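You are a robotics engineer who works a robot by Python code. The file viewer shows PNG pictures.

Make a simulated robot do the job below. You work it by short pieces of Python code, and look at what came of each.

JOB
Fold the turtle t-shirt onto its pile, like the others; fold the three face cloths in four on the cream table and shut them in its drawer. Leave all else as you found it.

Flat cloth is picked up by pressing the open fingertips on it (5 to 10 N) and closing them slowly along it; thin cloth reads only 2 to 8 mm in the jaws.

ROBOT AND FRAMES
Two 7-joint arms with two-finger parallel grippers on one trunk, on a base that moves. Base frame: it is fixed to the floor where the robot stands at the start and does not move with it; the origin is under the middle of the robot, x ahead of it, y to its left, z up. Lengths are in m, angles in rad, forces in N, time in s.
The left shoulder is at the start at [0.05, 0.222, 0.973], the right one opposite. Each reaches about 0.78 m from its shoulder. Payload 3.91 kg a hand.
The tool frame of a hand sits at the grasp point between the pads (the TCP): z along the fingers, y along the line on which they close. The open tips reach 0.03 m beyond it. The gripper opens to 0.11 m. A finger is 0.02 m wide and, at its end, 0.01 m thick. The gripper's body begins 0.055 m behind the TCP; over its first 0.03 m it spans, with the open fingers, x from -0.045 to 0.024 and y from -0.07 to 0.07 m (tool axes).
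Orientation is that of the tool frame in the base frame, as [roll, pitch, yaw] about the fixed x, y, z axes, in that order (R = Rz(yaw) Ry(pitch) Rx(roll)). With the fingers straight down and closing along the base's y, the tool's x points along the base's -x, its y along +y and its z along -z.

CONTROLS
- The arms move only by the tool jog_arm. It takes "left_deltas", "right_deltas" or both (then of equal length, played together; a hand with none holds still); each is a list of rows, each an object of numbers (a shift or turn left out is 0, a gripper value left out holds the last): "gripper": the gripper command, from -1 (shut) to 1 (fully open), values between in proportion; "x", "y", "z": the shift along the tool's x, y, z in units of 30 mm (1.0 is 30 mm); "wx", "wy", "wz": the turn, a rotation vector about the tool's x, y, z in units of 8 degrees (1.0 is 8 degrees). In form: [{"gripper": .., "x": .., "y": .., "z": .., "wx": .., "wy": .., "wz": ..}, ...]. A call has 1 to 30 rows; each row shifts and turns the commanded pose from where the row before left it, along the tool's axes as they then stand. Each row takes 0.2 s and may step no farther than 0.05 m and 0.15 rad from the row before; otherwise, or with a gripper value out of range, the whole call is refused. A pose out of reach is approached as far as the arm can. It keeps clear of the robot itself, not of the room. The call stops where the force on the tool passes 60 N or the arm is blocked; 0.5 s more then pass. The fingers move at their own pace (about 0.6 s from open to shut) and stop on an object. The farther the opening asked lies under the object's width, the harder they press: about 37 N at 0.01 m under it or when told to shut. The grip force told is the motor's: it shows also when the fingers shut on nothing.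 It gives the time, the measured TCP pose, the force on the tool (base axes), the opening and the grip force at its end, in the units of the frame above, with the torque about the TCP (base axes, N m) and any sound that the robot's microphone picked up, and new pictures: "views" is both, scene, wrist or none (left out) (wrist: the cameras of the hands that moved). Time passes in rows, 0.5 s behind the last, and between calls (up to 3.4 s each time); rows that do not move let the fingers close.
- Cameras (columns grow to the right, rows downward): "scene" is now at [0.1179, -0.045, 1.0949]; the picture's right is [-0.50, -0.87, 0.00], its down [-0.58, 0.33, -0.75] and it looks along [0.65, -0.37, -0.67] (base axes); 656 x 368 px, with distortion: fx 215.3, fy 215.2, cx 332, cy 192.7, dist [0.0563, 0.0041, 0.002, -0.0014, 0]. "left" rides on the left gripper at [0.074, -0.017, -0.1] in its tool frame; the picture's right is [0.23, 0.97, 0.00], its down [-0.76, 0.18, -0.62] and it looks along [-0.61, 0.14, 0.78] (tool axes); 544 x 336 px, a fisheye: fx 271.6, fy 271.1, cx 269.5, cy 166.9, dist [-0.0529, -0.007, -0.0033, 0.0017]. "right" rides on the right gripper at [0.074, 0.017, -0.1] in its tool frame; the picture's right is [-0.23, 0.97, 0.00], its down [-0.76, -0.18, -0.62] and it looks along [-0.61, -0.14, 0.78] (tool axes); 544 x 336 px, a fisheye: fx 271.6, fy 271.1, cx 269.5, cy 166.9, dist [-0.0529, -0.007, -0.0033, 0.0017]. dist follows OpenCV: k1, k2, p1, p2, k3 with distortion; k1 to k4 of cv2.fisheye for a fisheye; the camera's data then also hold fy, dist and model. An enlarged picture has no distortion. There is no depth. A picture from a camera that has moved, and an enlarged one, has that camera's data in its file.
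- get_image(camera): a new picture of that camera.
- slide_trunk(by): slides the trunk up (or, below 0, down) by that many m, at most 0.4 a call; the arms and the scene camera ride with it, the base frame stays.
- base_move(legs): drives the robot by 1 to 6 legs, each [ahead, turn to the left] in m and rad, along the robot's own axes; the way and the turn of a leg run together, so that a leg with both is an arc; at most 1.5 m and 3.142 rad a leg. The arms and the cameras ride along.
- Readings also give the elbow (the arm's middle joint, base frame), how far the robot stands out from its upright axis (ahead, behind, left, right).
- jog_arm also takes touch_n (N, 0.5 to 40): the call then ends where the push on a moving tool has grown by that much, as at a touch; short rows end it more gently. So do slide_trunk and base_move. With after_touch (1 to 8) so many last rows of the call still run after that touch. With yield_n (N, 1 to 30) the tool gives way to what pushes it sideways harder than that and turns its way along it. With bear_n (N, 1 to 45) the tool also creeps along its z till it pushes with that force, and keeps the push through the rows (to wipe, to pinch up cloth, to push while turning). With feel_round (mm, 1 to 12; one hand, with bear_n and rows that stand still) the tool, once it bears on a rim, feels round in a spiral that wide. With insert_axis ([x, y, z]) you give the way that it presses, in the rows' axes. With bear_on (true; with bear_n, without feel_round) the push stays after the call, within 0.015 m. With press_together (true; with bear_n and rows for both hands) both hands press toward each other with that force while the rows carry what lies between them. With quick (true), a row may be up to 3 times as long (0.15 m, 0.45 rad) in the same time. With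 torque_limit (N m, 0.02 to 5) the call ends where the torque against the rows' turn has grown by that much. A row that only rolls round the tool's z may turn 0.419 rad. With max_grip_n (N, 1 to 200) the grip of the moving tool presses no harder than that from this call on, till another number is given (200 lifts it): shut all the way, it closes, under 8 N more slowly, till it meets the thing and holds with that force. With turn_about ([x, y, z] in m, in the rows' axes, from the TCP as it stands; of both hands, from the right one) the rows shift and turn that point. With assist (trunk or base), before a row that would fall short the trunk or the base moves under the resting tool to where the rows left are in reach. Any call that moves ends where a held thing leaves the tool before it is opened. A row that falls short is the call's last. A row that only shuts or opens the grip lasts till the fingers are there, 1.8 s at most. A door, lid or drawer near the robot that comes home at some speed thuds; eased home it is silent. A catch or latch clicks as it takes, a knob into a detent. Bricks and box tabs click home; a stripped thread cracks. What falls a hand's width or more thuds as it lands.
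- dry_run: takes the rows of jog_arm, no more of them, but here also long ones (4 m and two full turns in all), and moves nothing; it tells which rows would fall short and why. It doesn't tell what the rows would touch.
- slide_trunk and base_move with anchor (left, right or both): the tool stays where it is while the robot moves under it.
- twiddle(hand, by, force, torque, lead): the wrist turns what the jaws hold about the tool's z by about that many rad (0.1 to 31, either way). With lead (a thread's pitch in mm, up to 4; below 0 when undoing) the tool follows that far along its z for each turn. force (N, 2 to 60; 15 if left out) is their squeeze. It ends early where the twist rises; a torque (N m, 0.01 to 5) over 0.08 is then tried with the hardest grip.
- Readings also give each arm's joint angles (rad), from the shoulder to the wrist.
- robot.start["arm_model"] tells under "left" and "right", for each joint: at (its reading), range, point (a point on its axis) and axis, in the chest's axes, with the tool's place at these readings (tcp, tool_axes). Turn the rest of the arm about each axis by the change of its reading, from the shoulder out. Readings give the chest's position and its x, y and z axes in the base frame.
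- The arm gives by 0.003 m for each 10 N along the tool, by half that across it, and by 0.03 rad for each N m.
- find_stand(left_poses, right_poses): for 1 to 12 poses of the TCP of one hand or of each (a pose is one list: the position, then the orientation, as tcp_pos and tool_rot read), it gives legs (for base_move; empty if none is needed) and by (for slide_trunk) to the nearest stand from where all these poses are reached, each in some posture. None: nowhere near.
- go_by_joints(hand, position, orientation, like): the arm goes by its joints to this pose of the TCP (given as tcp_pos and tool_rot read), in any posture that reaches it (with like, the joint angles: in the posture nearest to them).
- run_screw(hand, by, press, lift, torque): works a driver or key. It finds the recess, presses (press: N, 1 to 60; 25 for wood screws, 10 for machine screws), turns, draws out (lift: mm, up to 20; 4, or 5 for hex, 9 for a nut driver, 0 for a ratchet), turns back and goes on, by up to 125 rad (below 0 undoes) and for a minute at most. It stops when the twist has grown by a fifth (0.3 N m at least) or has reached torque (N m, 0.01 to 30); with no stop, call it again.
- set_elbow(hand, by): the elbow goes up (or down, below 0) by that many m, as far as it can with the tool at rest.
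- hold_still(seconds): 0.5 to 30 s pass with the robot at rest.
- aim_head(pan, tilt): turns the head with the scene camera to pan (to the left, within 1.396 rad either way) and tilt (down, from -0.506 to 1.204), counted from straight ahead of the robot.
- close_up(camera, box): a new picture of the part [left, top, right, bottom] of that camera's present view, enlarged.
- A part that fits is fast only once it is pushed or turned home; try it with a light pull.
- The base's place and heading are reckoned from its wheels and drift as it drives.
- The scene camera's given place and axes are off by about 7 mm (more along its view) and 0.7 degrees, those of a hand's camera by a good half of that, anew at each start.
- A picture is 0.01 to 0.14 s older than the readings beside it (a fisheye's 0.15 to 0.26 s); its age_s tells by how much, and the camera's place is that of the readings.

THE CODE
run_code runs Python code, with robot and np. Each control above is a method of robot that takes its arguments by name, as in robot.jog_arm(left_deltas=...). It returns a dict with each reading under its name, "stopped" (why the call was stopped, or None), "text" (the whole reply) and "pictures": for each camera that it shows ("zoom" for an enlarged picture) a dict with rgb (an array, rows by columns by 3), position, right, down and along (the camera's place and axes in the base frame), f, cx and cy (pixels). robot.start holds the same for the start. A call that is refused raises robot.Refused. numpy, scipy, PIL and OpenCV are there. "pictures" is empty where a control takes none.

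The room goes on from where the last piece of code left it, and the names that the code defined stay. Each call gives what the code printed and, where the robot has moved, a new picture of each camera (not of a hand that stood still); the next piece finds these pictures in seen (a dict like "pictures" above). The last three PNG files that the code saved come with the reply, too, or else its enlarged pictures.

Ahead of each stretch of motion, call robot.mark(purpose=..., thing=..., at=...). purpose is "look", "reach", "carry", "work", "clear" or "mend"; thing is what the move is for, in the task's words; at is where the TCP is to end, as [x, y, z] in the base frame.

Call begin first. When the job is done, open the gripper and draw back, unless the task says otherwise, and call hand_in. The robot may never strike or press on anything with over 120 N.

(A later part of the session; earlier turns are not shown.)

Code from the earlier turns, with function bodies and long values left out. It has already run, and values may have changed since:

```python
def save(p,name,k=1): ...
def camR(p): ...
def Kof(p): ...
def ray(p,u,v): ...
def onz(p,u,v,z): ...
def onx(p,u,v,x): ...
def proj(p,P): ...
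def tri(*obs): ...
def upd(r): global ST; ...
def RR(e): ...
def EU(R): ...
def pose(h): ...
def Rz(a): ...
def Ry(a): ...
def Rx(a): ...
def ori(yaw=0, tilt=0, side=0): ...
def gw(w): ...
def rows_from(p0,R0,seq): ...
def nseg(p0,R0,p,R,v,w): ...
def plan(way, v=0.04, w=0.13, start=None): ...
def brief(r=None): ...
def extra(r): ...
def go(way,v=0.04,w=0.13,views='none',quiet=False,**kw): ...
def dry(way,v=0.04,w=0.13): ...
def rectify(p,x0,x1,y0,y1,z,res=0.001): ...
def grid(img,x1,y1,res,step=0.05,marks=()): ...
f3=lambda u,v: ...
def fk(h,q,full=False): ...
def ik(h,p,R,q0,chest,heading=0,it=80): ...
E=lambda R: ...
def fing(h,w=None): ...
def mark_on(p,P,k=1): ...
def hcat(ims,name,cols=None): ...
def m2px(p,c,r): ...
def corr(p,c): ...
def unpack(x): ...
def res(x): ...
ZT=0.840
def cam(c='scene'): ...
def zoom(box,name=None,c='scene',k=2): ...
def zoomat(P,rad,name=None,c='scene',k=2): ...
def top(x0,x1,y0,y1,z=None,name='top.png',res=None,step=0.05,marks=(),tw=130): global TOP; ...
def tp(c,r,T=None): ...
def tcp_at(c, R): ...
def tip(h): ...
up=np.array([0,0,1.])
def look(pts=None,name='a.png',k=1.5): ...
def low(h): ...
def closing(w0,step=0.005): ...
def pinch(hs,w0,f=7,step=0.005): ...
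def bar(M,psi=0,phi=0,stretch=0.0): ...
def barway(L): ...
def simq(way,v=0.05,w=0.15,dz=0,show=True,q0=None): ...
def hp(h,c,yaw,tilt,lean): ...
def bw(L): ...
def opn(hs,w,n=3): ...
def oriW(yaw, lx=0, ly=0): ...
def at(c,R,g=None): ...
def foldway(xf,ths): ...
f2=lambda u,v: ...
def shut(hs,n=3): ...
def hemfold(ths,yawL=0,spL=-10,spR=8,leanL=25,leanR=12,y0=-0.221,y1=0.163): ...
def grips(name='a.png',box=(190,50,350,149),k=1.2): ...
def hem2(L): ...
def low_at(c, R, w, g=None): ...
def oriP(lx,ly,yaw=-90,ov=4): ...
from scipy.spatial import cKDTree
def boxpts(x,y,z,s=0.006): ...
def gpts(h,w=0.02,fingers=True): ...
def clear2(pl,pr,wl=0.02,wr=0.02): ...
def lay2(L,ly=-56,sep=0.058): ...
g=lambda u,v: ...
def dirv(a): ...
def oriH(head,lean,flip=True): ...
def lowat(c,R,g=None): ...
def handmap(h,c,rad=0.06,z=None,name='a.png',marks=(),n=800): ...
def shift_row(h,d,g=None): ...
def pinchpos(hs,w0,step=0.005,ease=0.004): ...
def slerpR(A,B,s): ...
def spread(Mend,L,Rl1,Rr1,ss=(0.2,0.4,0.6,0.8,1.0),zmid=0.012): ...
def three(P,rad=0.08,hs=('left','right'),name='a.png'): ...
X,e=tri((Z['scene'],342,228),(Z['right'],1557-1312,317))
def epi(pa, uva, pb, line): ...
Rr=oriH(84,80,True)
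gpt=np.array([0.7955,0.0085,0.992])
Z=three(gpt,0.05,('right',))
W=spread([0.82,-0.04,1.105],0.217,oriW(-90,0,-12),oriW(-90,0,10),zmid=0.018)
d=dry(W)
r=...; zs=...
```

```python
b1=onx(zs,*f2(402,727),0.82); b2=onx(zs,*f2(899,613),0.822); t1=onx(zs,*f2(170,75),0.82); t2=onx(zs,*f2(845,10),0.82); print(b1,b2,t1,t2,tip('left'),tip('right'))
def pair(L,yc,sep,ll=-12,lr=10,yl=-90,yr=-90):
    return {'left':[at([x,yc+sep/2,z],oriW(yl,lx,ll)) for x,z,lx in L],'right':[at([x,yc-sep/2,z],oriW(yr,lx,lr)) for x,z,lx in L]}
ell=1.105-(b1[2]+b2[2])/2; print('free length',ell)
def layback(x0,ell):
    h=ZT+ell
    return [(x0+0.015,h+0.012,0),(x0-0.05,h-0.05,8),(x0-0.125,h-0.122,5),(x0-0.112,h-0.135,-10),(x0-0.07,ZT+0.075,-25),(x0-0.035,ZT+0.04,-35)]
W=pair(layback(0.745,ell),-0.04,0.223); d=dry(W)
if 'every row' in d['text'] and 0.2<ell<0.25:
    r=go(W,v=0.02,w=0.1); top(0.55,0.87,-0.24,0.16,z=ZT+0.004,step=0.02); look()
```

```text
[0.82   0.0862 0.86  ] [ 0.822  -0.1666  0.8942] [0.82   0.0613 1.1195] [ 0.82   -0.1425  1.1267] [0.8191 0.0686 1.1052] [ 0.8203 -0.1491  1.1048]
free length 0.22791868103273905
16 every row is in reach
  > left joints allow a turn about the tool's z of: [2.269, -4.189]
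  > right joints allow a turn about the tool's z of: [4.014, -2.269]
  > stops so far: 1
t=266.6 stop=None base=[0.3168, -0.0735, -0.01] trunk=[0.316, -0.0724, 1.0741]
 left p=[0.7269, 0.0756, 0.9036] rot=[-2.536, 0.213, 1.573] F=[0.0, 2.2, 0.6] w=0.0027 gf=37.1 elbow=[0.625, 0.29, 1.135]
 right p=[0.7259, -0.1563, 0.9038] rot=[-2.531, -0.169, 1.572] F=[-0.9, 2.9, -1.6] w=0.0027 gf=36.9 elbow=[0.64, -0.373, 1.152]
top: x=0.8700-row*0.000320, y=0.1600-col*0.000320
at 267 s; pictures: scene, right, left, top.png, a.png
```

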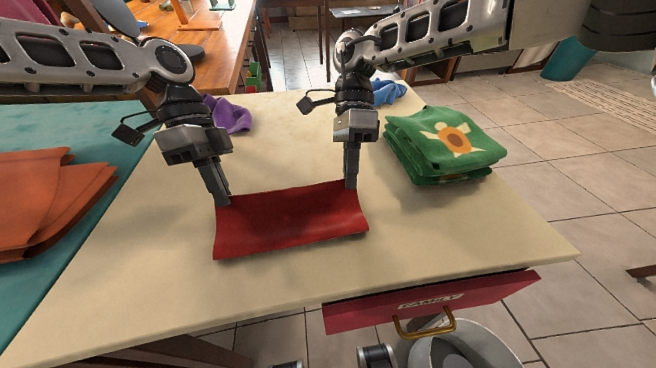

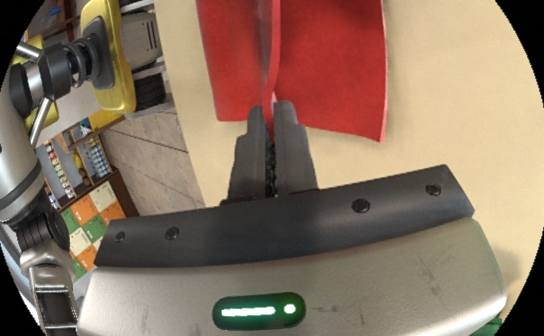

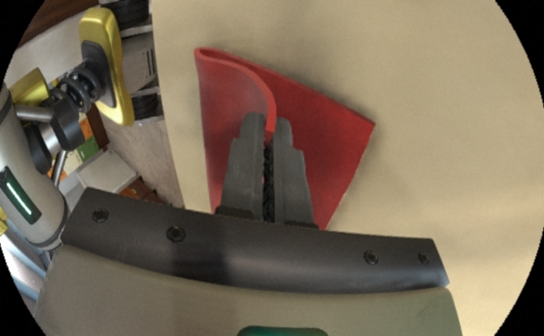

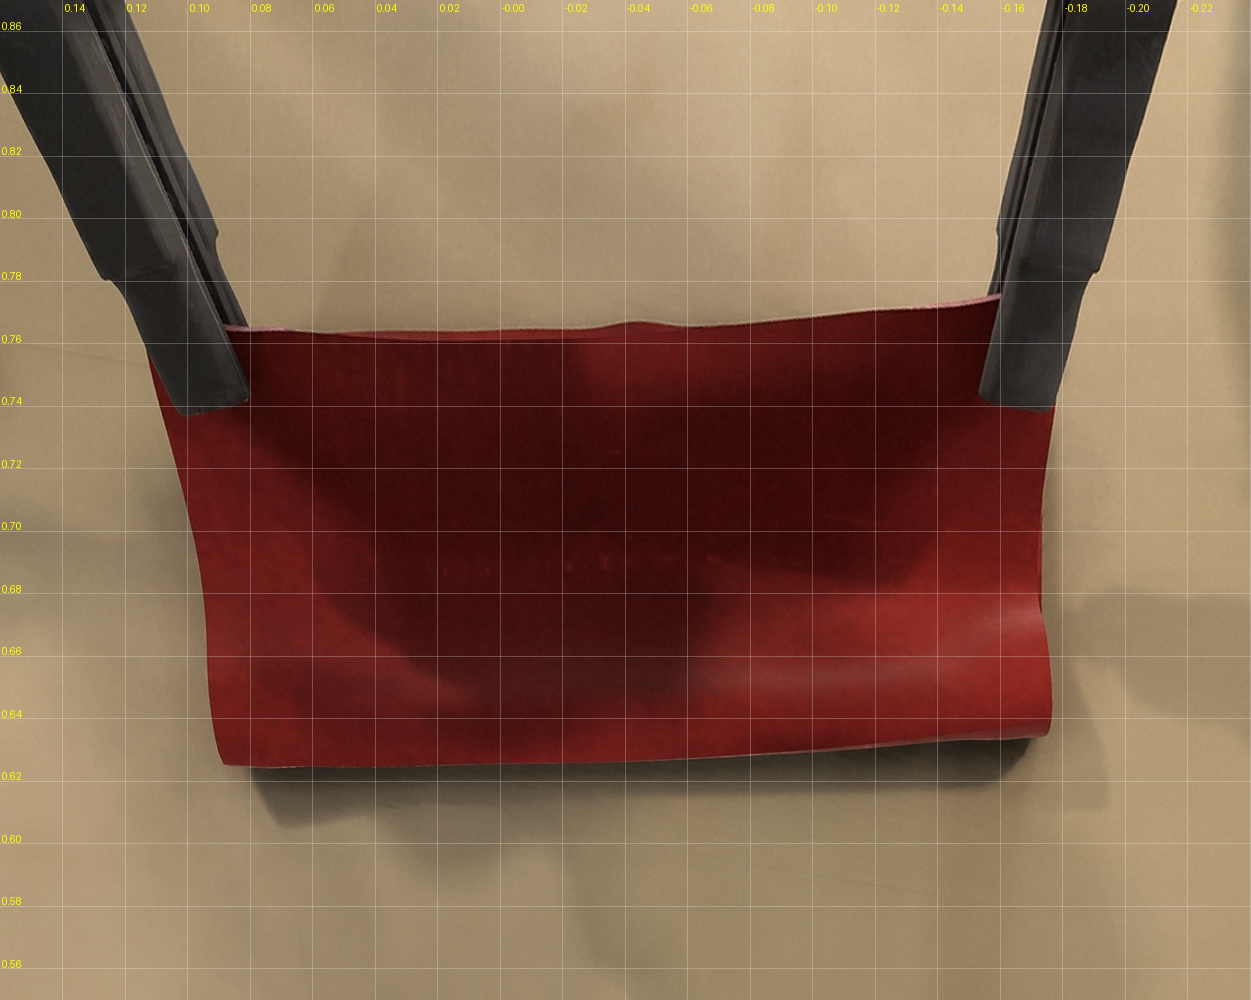

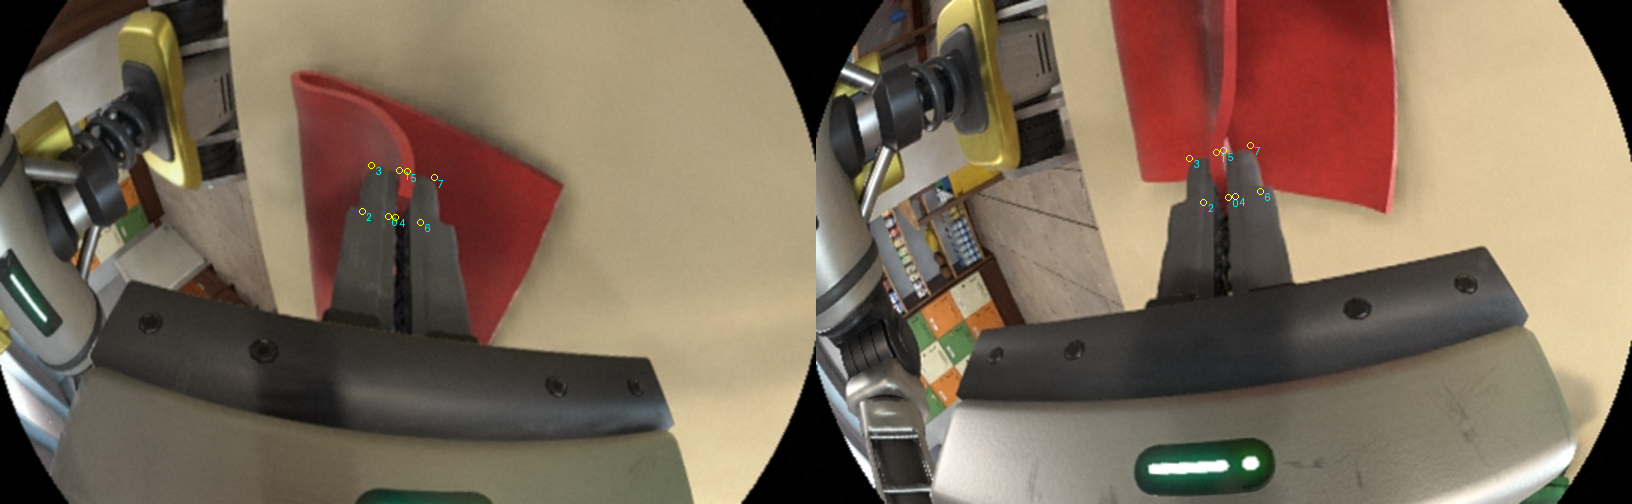

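```python
pL=cam('left'); pR=cam('right')
print(onz(pL,562/1.5,186/1.5,ZT+0.004),onz(pL,488/1.5,340/1.5,ZT+0.004),onz(pL,296/1.5,73/1.5,ZT+0.008))
print(onz(pR,(1389-816)/1.5,212/1.5,ZT+0.004),onz(pR,(1393-816)/1.5,60/1.5,ZT+0.004),onz(pR,(1143-816)/1.5,181/1.5,ZT+0.008))
print(tip('left'),tip('right'))
```

```text
[0.7596 0.083  0.844 ] [ 0.7616 -0.0323  0.844 ] [0.6204 0.0817 0.848 ]
[ 0.7626 -0.1742  0.844 ] [ 0.7638 -0.1121  0.844 ] [ 0.6228 -0.178   0.848 ]
[0.7098 0.0703 0.8795] [ 0.7087 -0.1522  0.8796]
at 267 s; pictures: none, as the robot has not moved
```

```python
W={'left':[at([0.732,0.0715,0.868],oriW(-90,-40,-12)),at([0.742,0.072,0.858],oriW(-90,-43,-12))],'right':[at([0.733,-0.157,0.868],oriW(-90,-40,10)),at([0.744,-0.160,0.858],oriW(-90,-43,10))]}
W2={'left':[at([0.772,0.076,0.868],oriW(-90,-43,-12)),at([0.785,0.09,0.92],oriW(-90,-25,-10))],'right':[at([0.774,-0.164,0.868],oriW(-90,-43,10)),at([0.785,-0.17,0.92],oriW(-90,-25,8))]}
print([clear2(a,b) for a,b in zip(W['left'],W['right'])]); d=dry({h:W[h]+W2[h] for h in W})
if 'every row' in d['text']:
    r=go(W,v=0.012); robot.mark(purpose='clear',thing='red face cloth, first fold',at=[0.79,0.09,0.95]); r=opn(['left','right'],0.015,2); r=go(W2,v=[0.012,0.025],quiet=True)
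    top(0.55,0.87,-0.24,0.16,z=ZT+0.008,step=0.02); look()
```

```text
[(0.1063, 0.883, 0.88), (0.1076, 0.867, 0.864)]
6 every row is in reach
  > left joints allow a turn about the tool's z of: [2.094, -4.189]
  > right joints allow a turn about the tool's z of: [4.189, -2.094]
  > stops so far: 1
t=268.4 stop=None base=[0.3168, -0.0736, -0.01] trunk=[0.3161, -0.0724, 1.074]
 left p=[0.7622, 0.0752, 0.8792] rot=[-2.393, 0.213, 1.574] F=[-0.6, -1.7, 0.0] w=0.0027 gf=37.3 elbow=[0.652, 0.243, 1.097]
 right p=[0.7645, -0.1637, 0.8799] rot=[-2.388, -0.18, 1.571] F=[-1.8, 5.5, -2.8] w=0.0027 gf=37.2 elbow=[0.658, -0.33, 1.101]
  > left joints allow a turn about the tool's z of: [2.094, -4.189]
  > right joints allow a turn about the tool's z of: [4.189, -2.094]
  > stops so far: 1
top: x=0.8700-row*0.000320, y=0.1600-col*0.000320
at 271 s; pictures: scene, right, left, top.png, a.png
```

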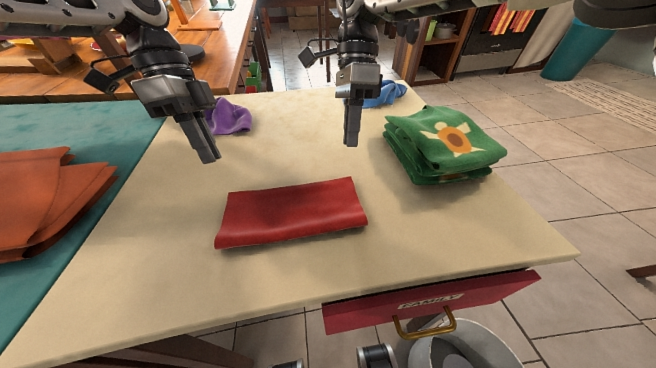

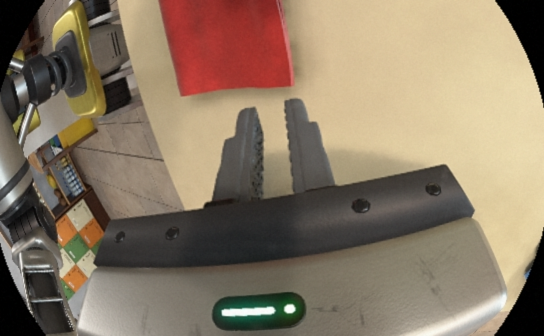

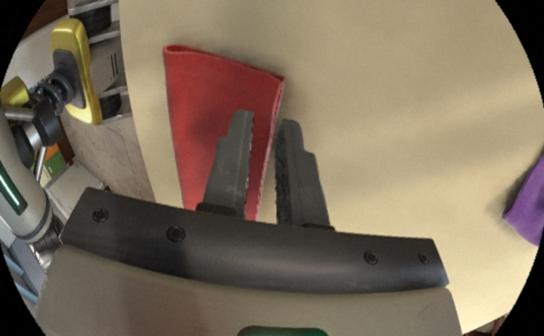

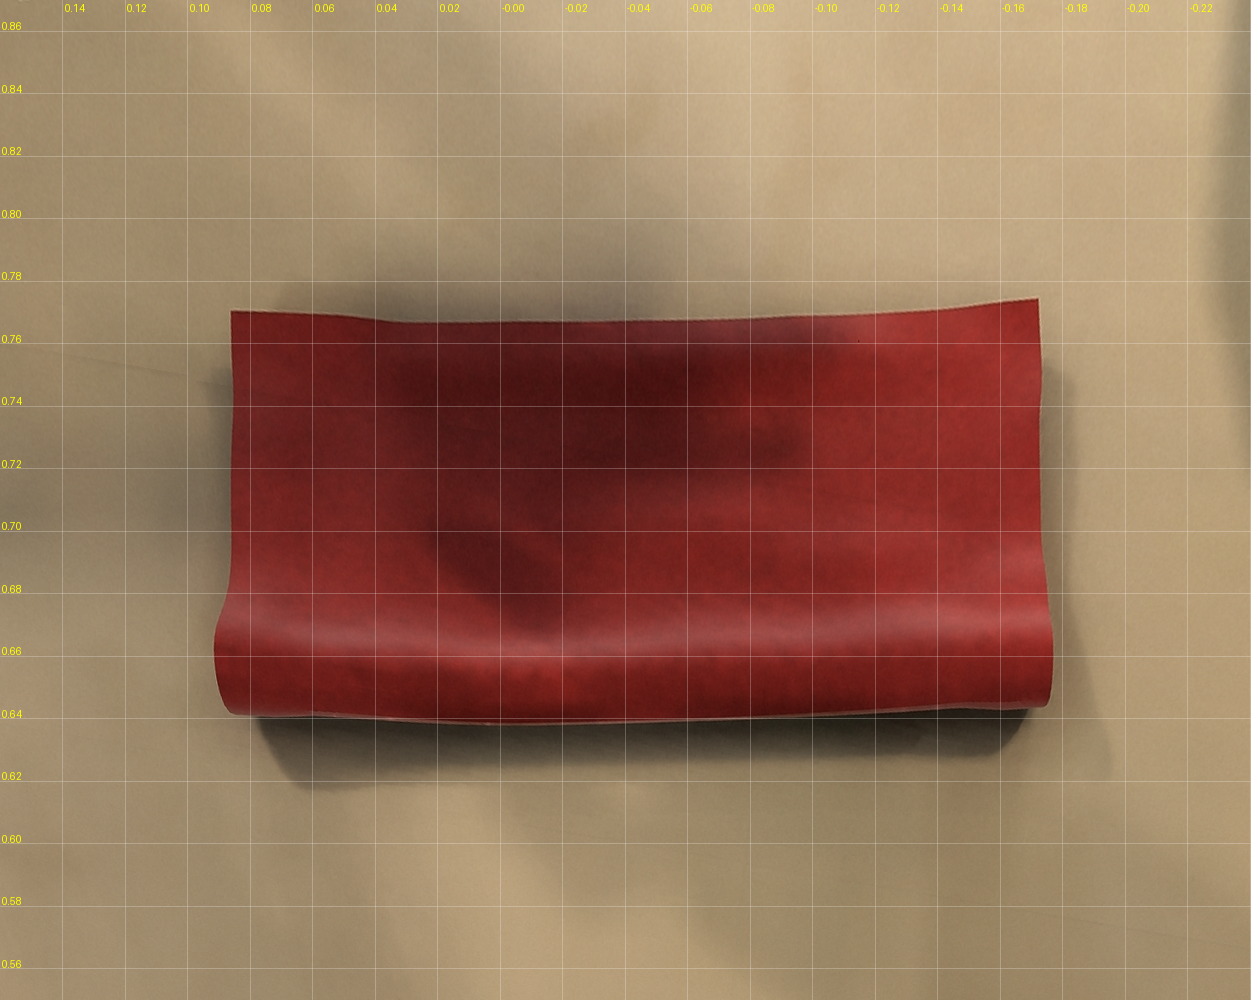

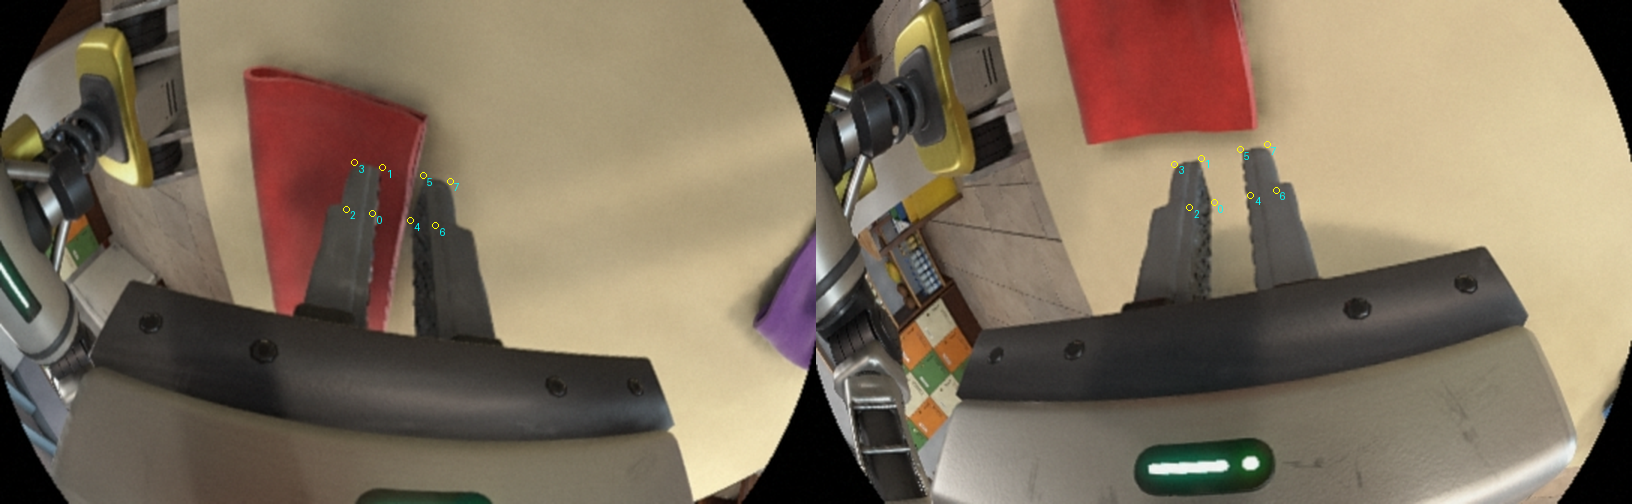

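```python
c2=np.array([0.706,-0.0435,ZT]); R2=oriW(-179.3)
robot.mark(purpose='reach',thing='red face cloth, middle line',at=[0.706,-0.044,0.875])
W={'right':[at(c2+0.04*up,R2,gw(0.044)),at(c2+0.009*up,R2)],'left':[at([0.76,0.2,0.98],oriW(-70,0,-20)),at([0.76,0.21,0.99],oriW(-70,0,-22))]}
d=dry(W)
if 'every row' in d['text']:
    r=go(W,v=[0.035,0.016],w=0.145,quiet=True)
    rows=[{},{}]+closing(0.044)
    r=upd(robot.jog_arm(right_deltas=rows,bear_n=6)); extra(r); print(low('right'),r['right_width'],r['right_force'])
    robot.mark(purpose='work',thing='red face cloth: second fold',at=[0.584,-0.42,0.88])
    r=upd(robot.jog_arm(right_deltas=[{'z':-0.15,'gripper':-1},{},{}])); brief(r)
    Z=three(c2+0.01*up,0.08,('right',))
```

```text
14 every row is in reach
  > left joints allow a turn about the tool's z of: [2.269, -3.84]
  > right joints allow a turn about the tool's z of: [1.571, -4.363]
  > stops so far: 1
  > right joints allow a turn about the tool's z of: [2.094, -4.363]
  > stops so far: 1
[ 0.7055 -0.0437  0.8463] 0.0089 [-1.0, -0.8, 7.1]
t=278.8 stop=None base=[0.3168, -0.0735, -0.01] trunk=[0.3162, -0.0725, 1.0741]
 left p=[0.7594, 0.221, 1.0181] rot=[-3.005, 0.358, 1.95] F=[0.9, 1.9, 0.3] w=0.0146 gf=0.0 elbow=[0.495, 0.405, 1.163]
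 right p=[0.7059, -0.0438, 0.8788] rot=[3.14, 0.002, 0.016] F=[-0.8, 0.4, 1.5] w=0.0084 gf=36.5 elbow=[0.606, -0.252, 1.242]
at 279 s; pictures: scene, right, left, a.png
```

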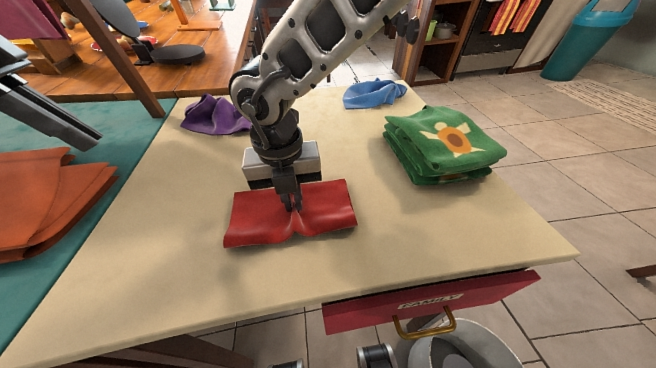

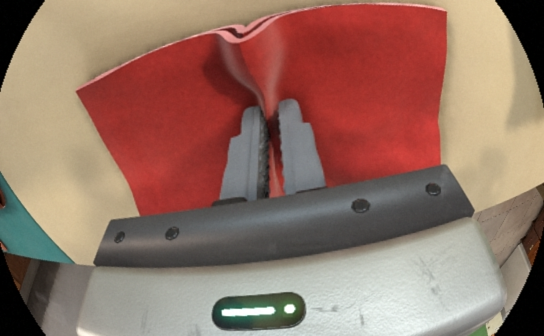

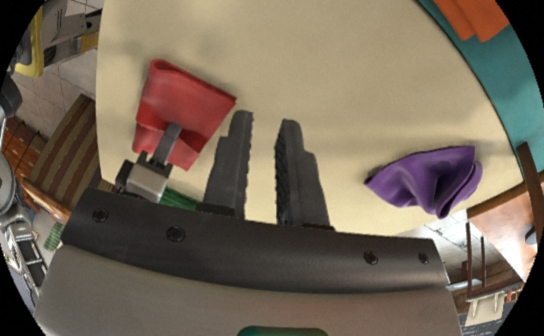

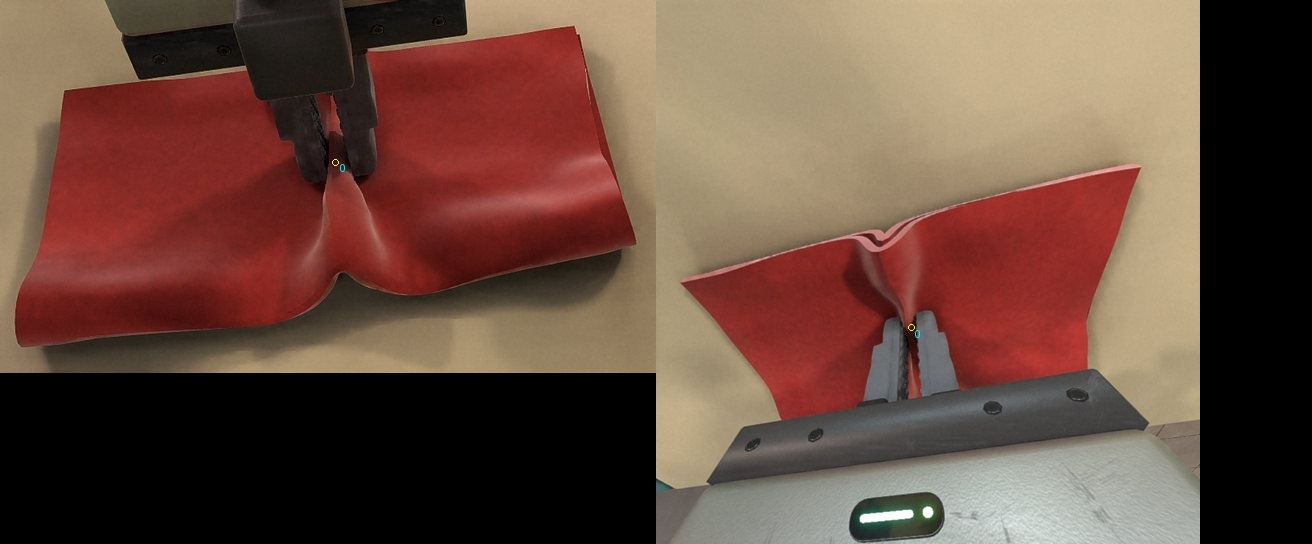

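```python
W={'right':[at([0.70,-0.05,0.91],R2),at([0.67,-0.10,0.975],oriW(-179.3,0,5)),at([0.59,-0.27,0.985],oriW(-179.3,0,20))]}
W3={'right':[at([0.585,-0.335,0.945],oriW(-179.3,0,35)),at([0.584,-0.425,0.866],oriW(-179.3,0,45))]}
d=dry({'right':W['right']+W3['right']})
if 'every row' in d['text']:
    r=go(W,v=0.025); r=upd(robot.hold_still(seconds=0.5)); Z=three([0.59,-0.27,0.92],0.1,('right',))
```

```text
17 every row is in reach
  > right joints allow a turn about the tool's z of: [2.094, -4.014]
  > stops so far: 1
t=282.3 stop=None base=[0.3168, -0.0735, -0.01] trunk=[0.3164, -0.0723, 1.0733]
 left p=[0.7596, 0.2212, 1.018] rot=[-3.004, 0.358, 1.95] F=[-0.5, 2.3, 1.6] w=0.0146 gf=0.0 elbow=[0.495, 0.404, 1.162]
 right p=[0.5888, -0.2803, 1.0123] rot=[-2.796, -0.004, 0.012] F=[-1.8, 0.8, 0.0] w=0.0073 gf=34.9 elbow=[0.424, -0.578, 1.148]
at 284 s; pictures: scene, right, a.png
```

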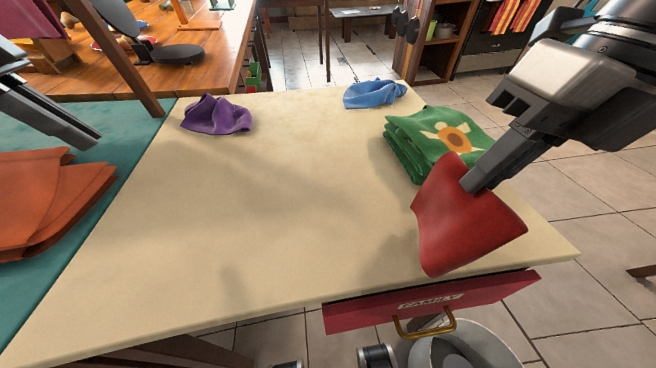

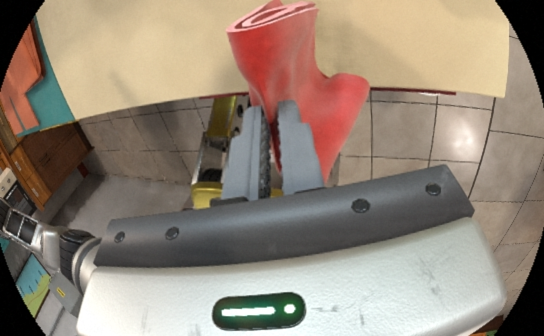

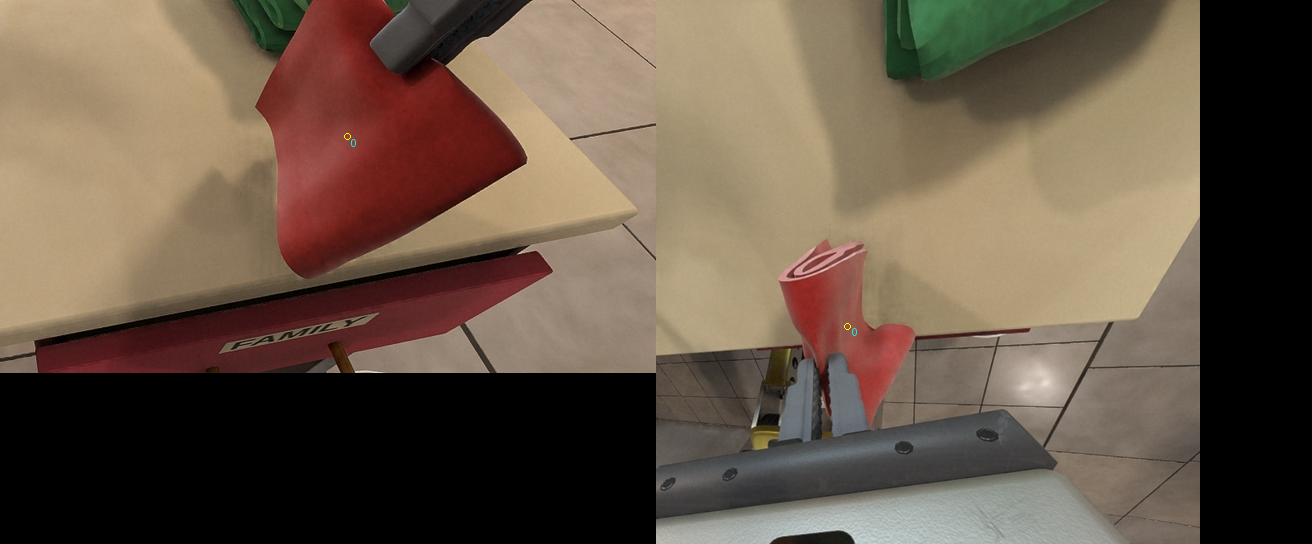

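```python
W={'right':[at([0.586,-0.315,0.955],oriW(-179.3,0,58))]}
print(clear2(pose('left'),W['right'][0])); d=dry(W)
if 'every row' in d['text']:
    r=go(W,v=0.02,w=0.1); Z=three([0.59,-0.29,0.90],0.1,('right',)); save(Z['scene'],'b.png',2); save(Z['right'],'c.png',1.6)
```

```text
(0.5106, 1.052, 0.94)
6 every row is in reach
  > right joints allow a turn about the tool's z of: [2.793, -3.491]
  > stops so far: 1
t=285.9 stop=None base=[0.3168, -0.0736, -0.01] trunk=[0.3165, -0.0724, 1.0743]
 left p=[0.7596, 0.2211, 1.0175] rot=[-3.004, 0.358, 1.95] F=[-0.3, 1.4, 2.6] w=0.0146 gf=0.0 elbow=[0.495, 0.405, 1.163]
 right p=[0.5866, -0.3411, 0.9706] rot=[-2.126, -0.009, 0.003] F=[-1.4, 0.6, 1.2] w=0.0070 gf=32.7 elbow=[0.314, -0.584, 1.019]
at 286 s; pictures: scene, right, a.png, b.png, c.png
```

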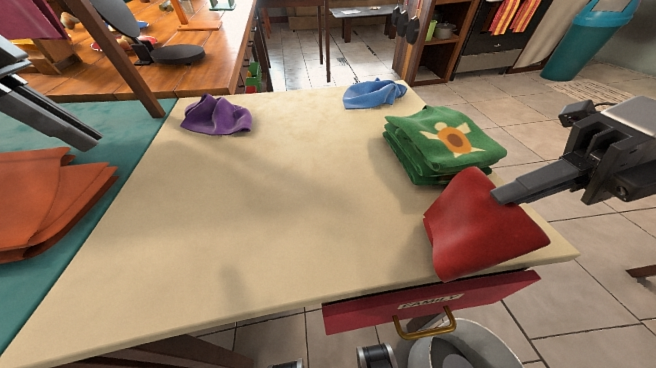

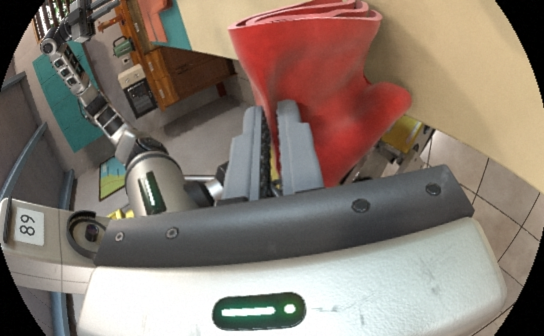

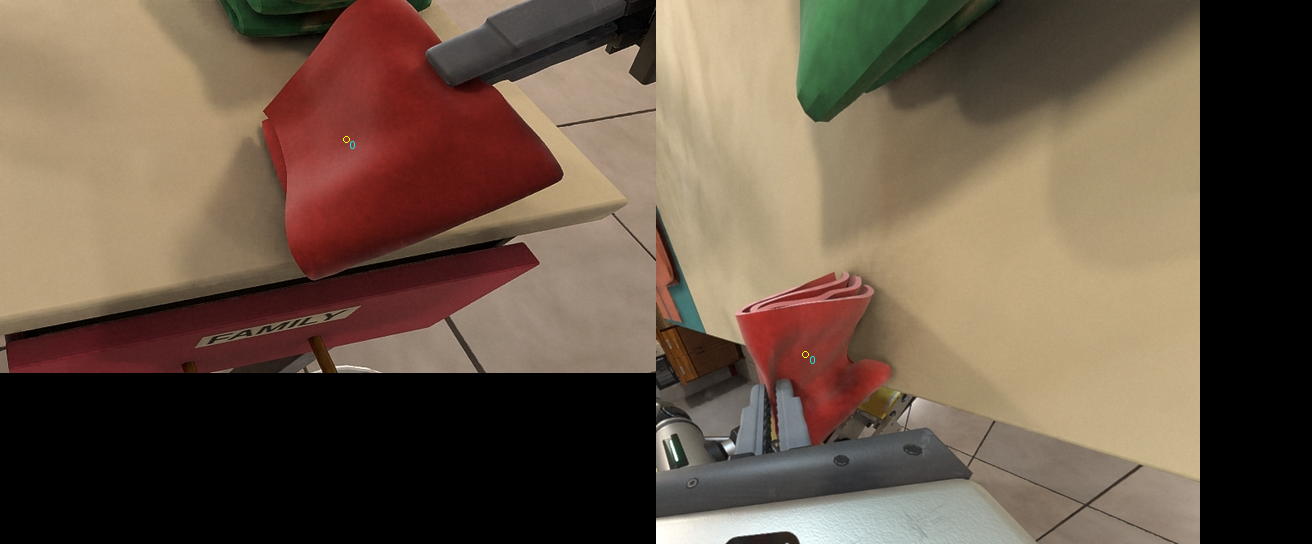

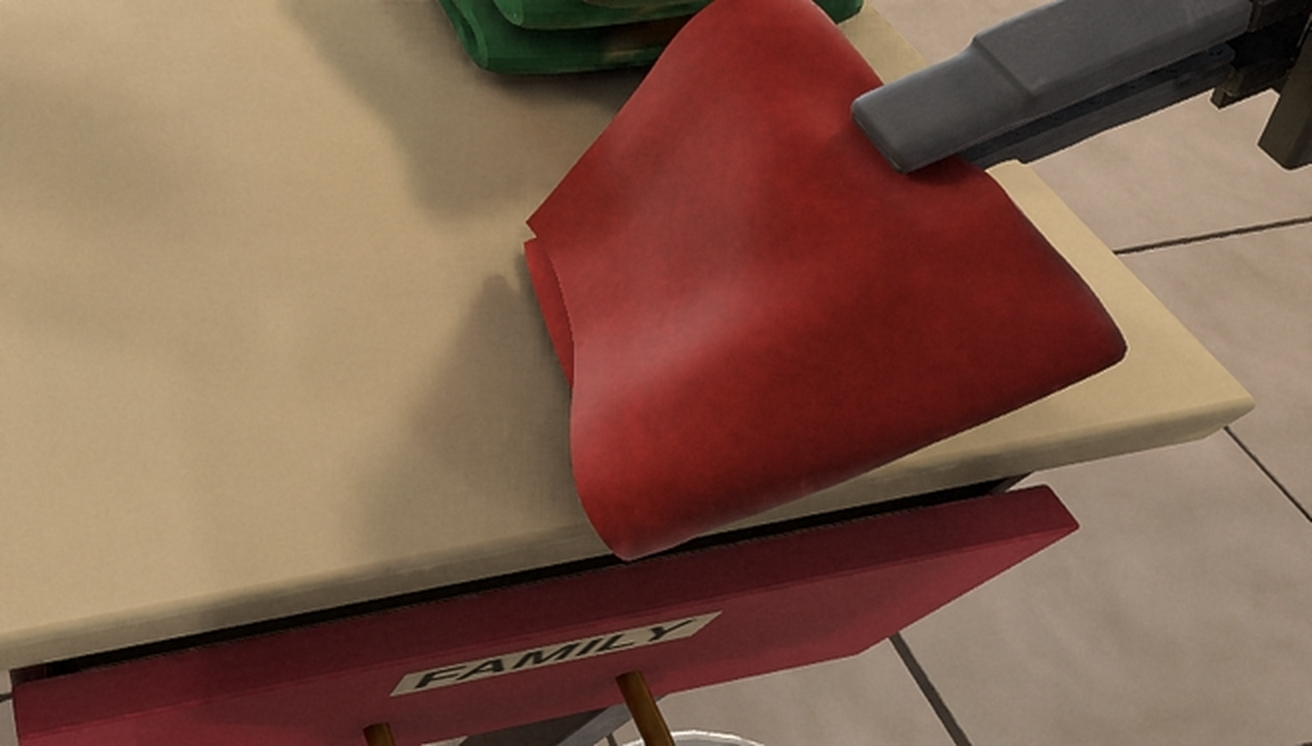

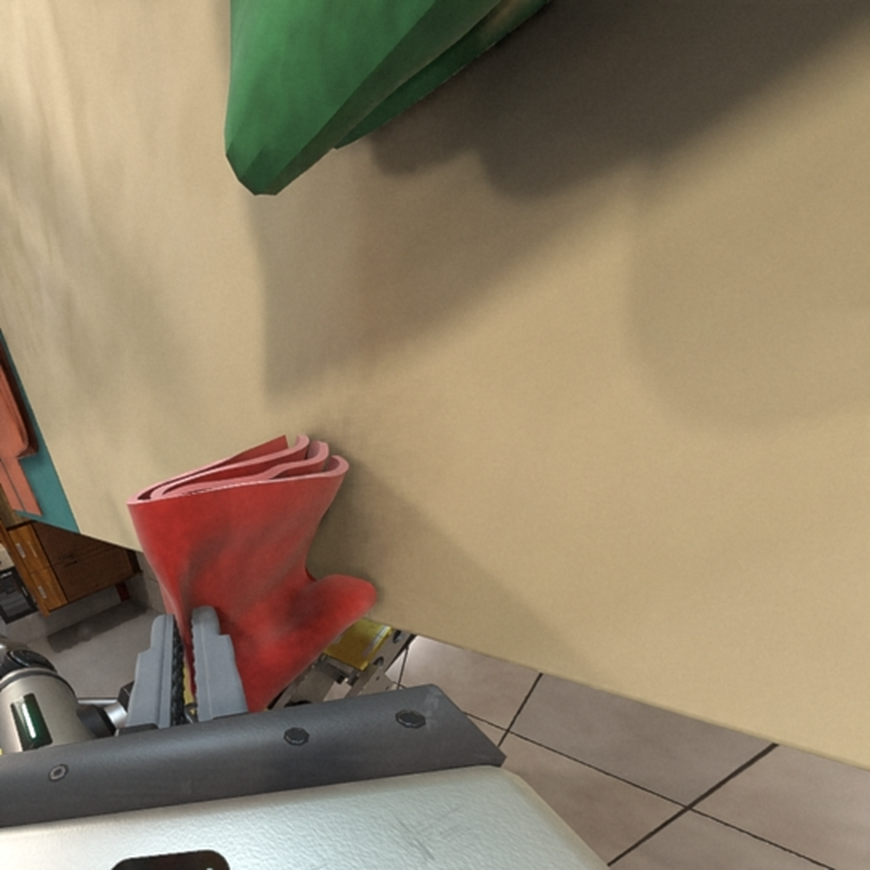

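```python
W={'right':[at([0.586,-0.365,0.925],oriW(-179.3,0,55)),at([0.586,-0.41,0.885],oriW(-179.3,0,50))]}
print([clear2(pose('left'),w_) for w_ in W['right']]); d=dry(W)
if 'every row' in d['text']:
    r=go(W,v=0.02,w=0.1); Z=three([0.585,-0.37,0.86],0.1,('right',)); save(Z['scene'],'b.png',2); save(Z['right'],'c.png',1.6)
```

```text
[(0.5646, 1.051, 0.916), (0.6151, 1.051, 0.886)]
4 every row is in reach
  > right joints allow a turn about the tool's z of: [2.967, -3.316]
  > stops so far: 1
t=288.1 stop=None base=[0.3168, -0.0735, -0.01] trunk=[0.3164, -0.0724, 1.0738]
 left p=[0.7597, 0.2211, 1.0179] rot=[-3.004, 0.358, 1.95] F=[0.2, 1.1, 2.4] w=0.0146 gf=0.1 elbow=[0.495, 0.404, 1.163]
 right p=[0.5857, -0.4327, 0.9042] rot=[-2.267, -0.012, 0.011] F=[-2.7, 1.8, 2.4] w=0.0070 gf=32.9 elbow=[0.297, -0.58, 1.013]
at 288 s; pictures: scene, right, a.png, b.png, c.png
```

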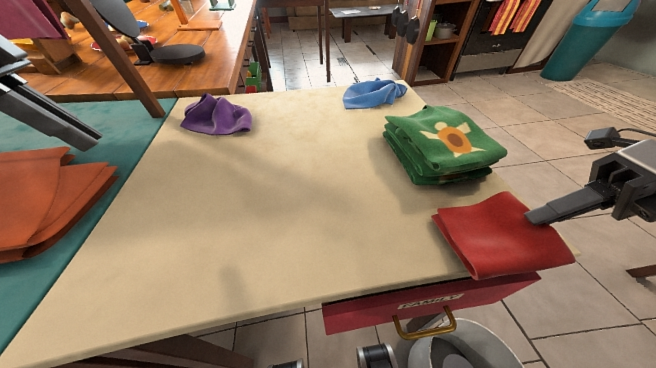

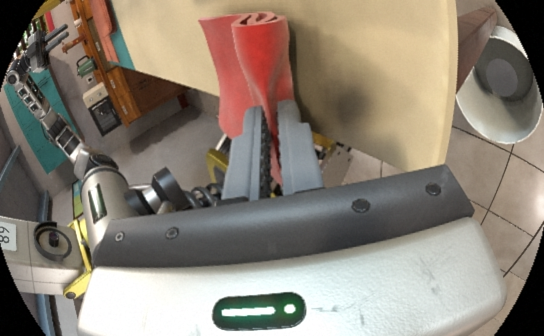

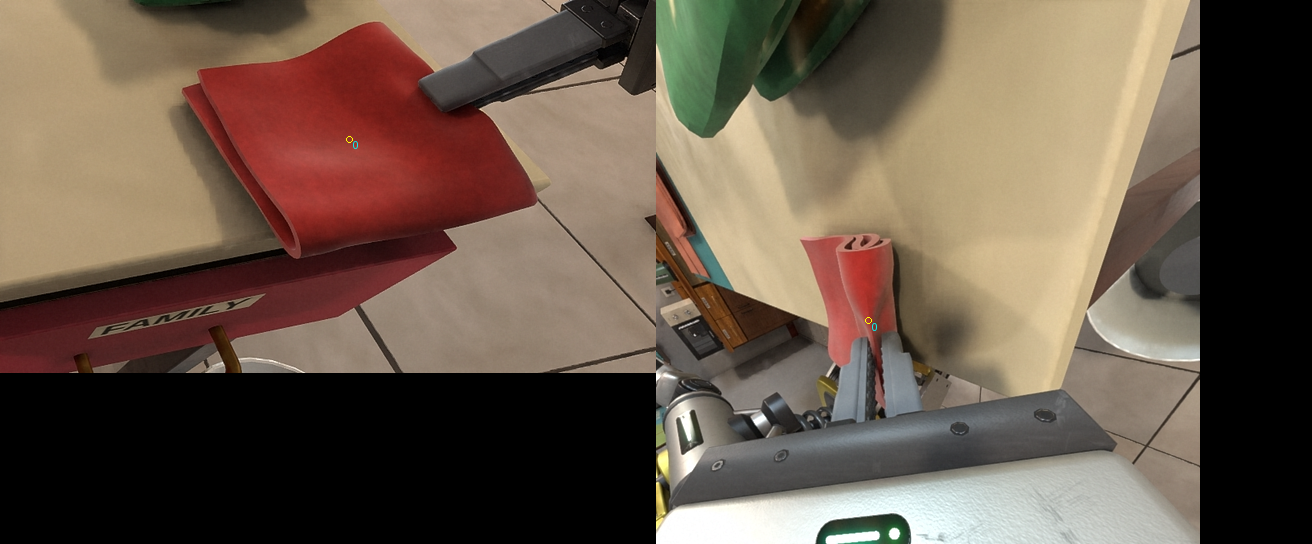

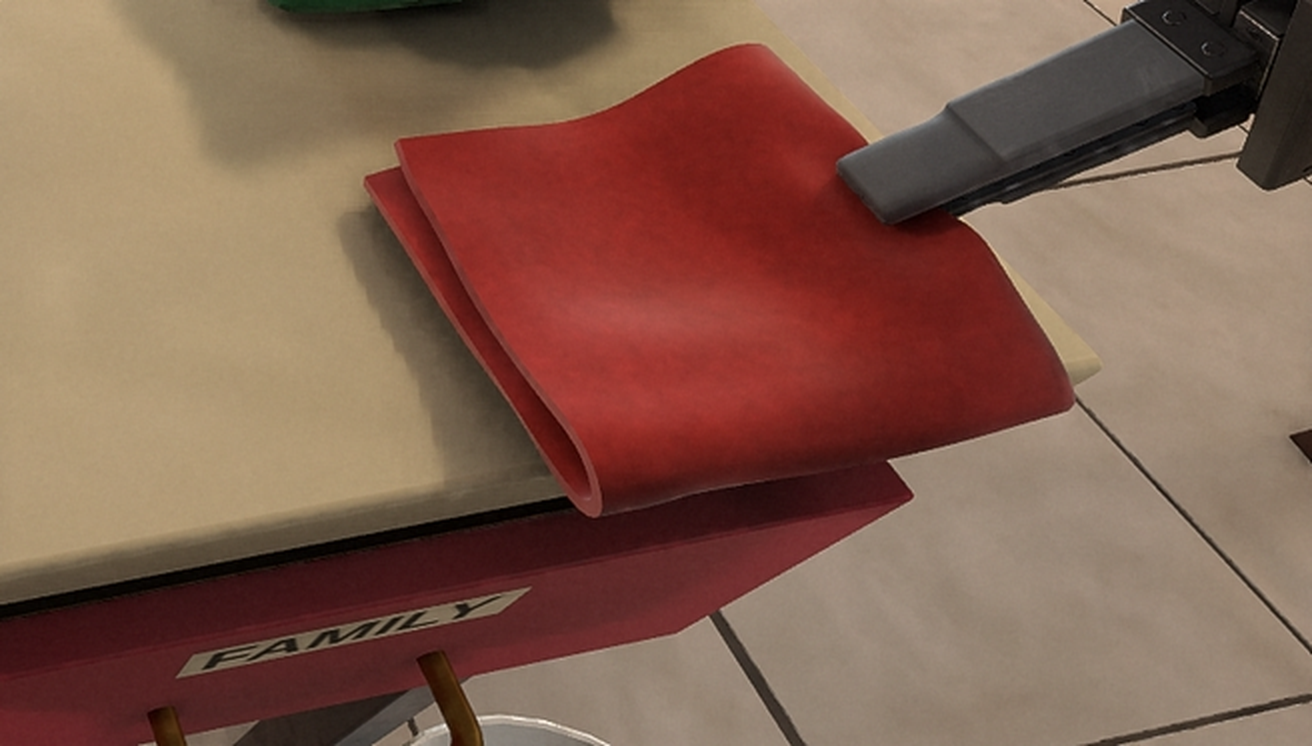

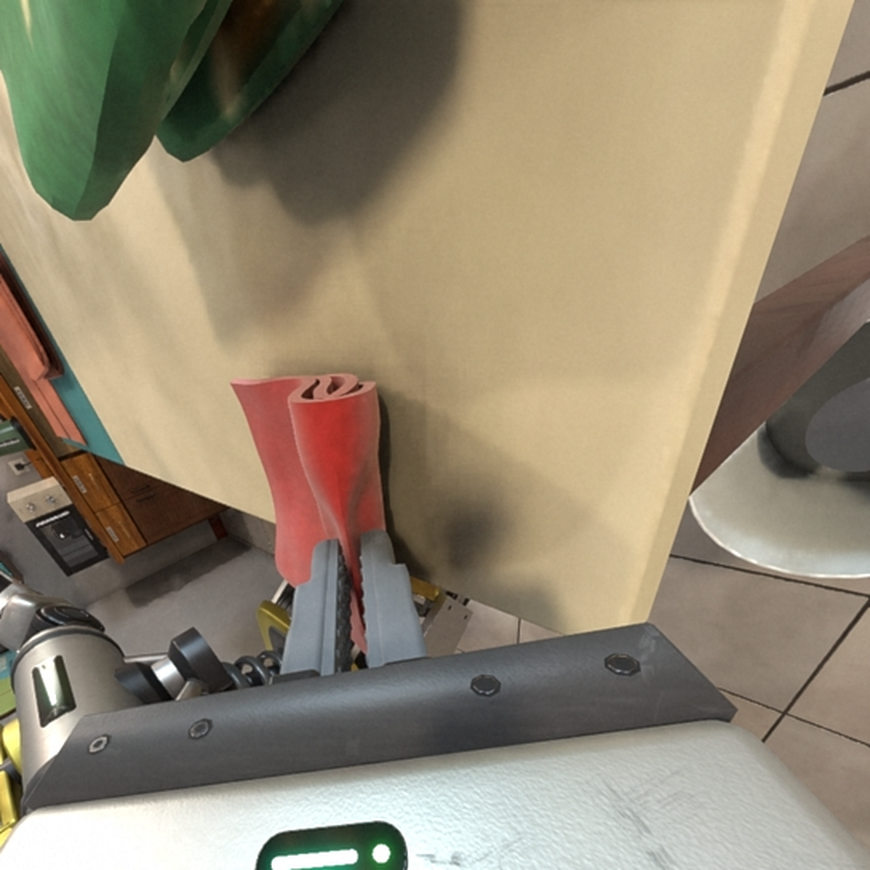

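```python
W={'right':[at([0.586,-0.438,0.861],oriW(-179.3,0,48))]}
W2={'right':[at([0.586,-0.475,0.872],oriW(-179.3,0,48)),at([0.59,-0.50,0.93],oriW(-179.3,0,35))]}
print([clear2(pose('left'),w_) for w_ in W['right']]); d=dry({'right':W['right']+W2['right']})
if 'every row' in d['text']:
    r=go(W,v=0.012,quiet=True); robot.mark(purpose='clear',thing='red face cloth, folded in four',at=[0.59,-0.52,0.955]); r=opn(['right'],0.02,2); r=go(W2,v=[0.015,0.03])
    Z=three([0.585,-0.39,0.855],0.085,('right','left')); save(Z['scene'],'b.png',2); save(Z['right'],'c.png',1.6)
```

```text
[(0.6456, 1.052, 0.865)]
4 every row is in reach
  > right joints allow a turn about the tool's z of: [3.142, -3.142]
  > stops so far: 1
  > right joints allow a turn about the tool's z of: [2.967, -3.142]
  > stops so far: 1
t=291.7 stop=None base=[0.3168, -0.0736, -0.01] trunk=[0.3164, -0.0725, 1.0738]
 left p=[0.7596, 0.221, 1.0179] rot=[-3.006, 0.358, 1.95] F=[-0.3, 0.4, 1.1] w=0.0146 gf=0.0 elbow=[0.495, 0.404, 1.163]
 right p=[0.5891, -0.5181, 0.9547] rot=[-2.527, -0.012, 0.009] F=[-0.8, 2.8, 0.8] w=0.0197 gf=0.1 elbow=[0.312, -0.587, 1.035]
at 292 s; pictures: scene, right, a.png, b.png, c.png
```

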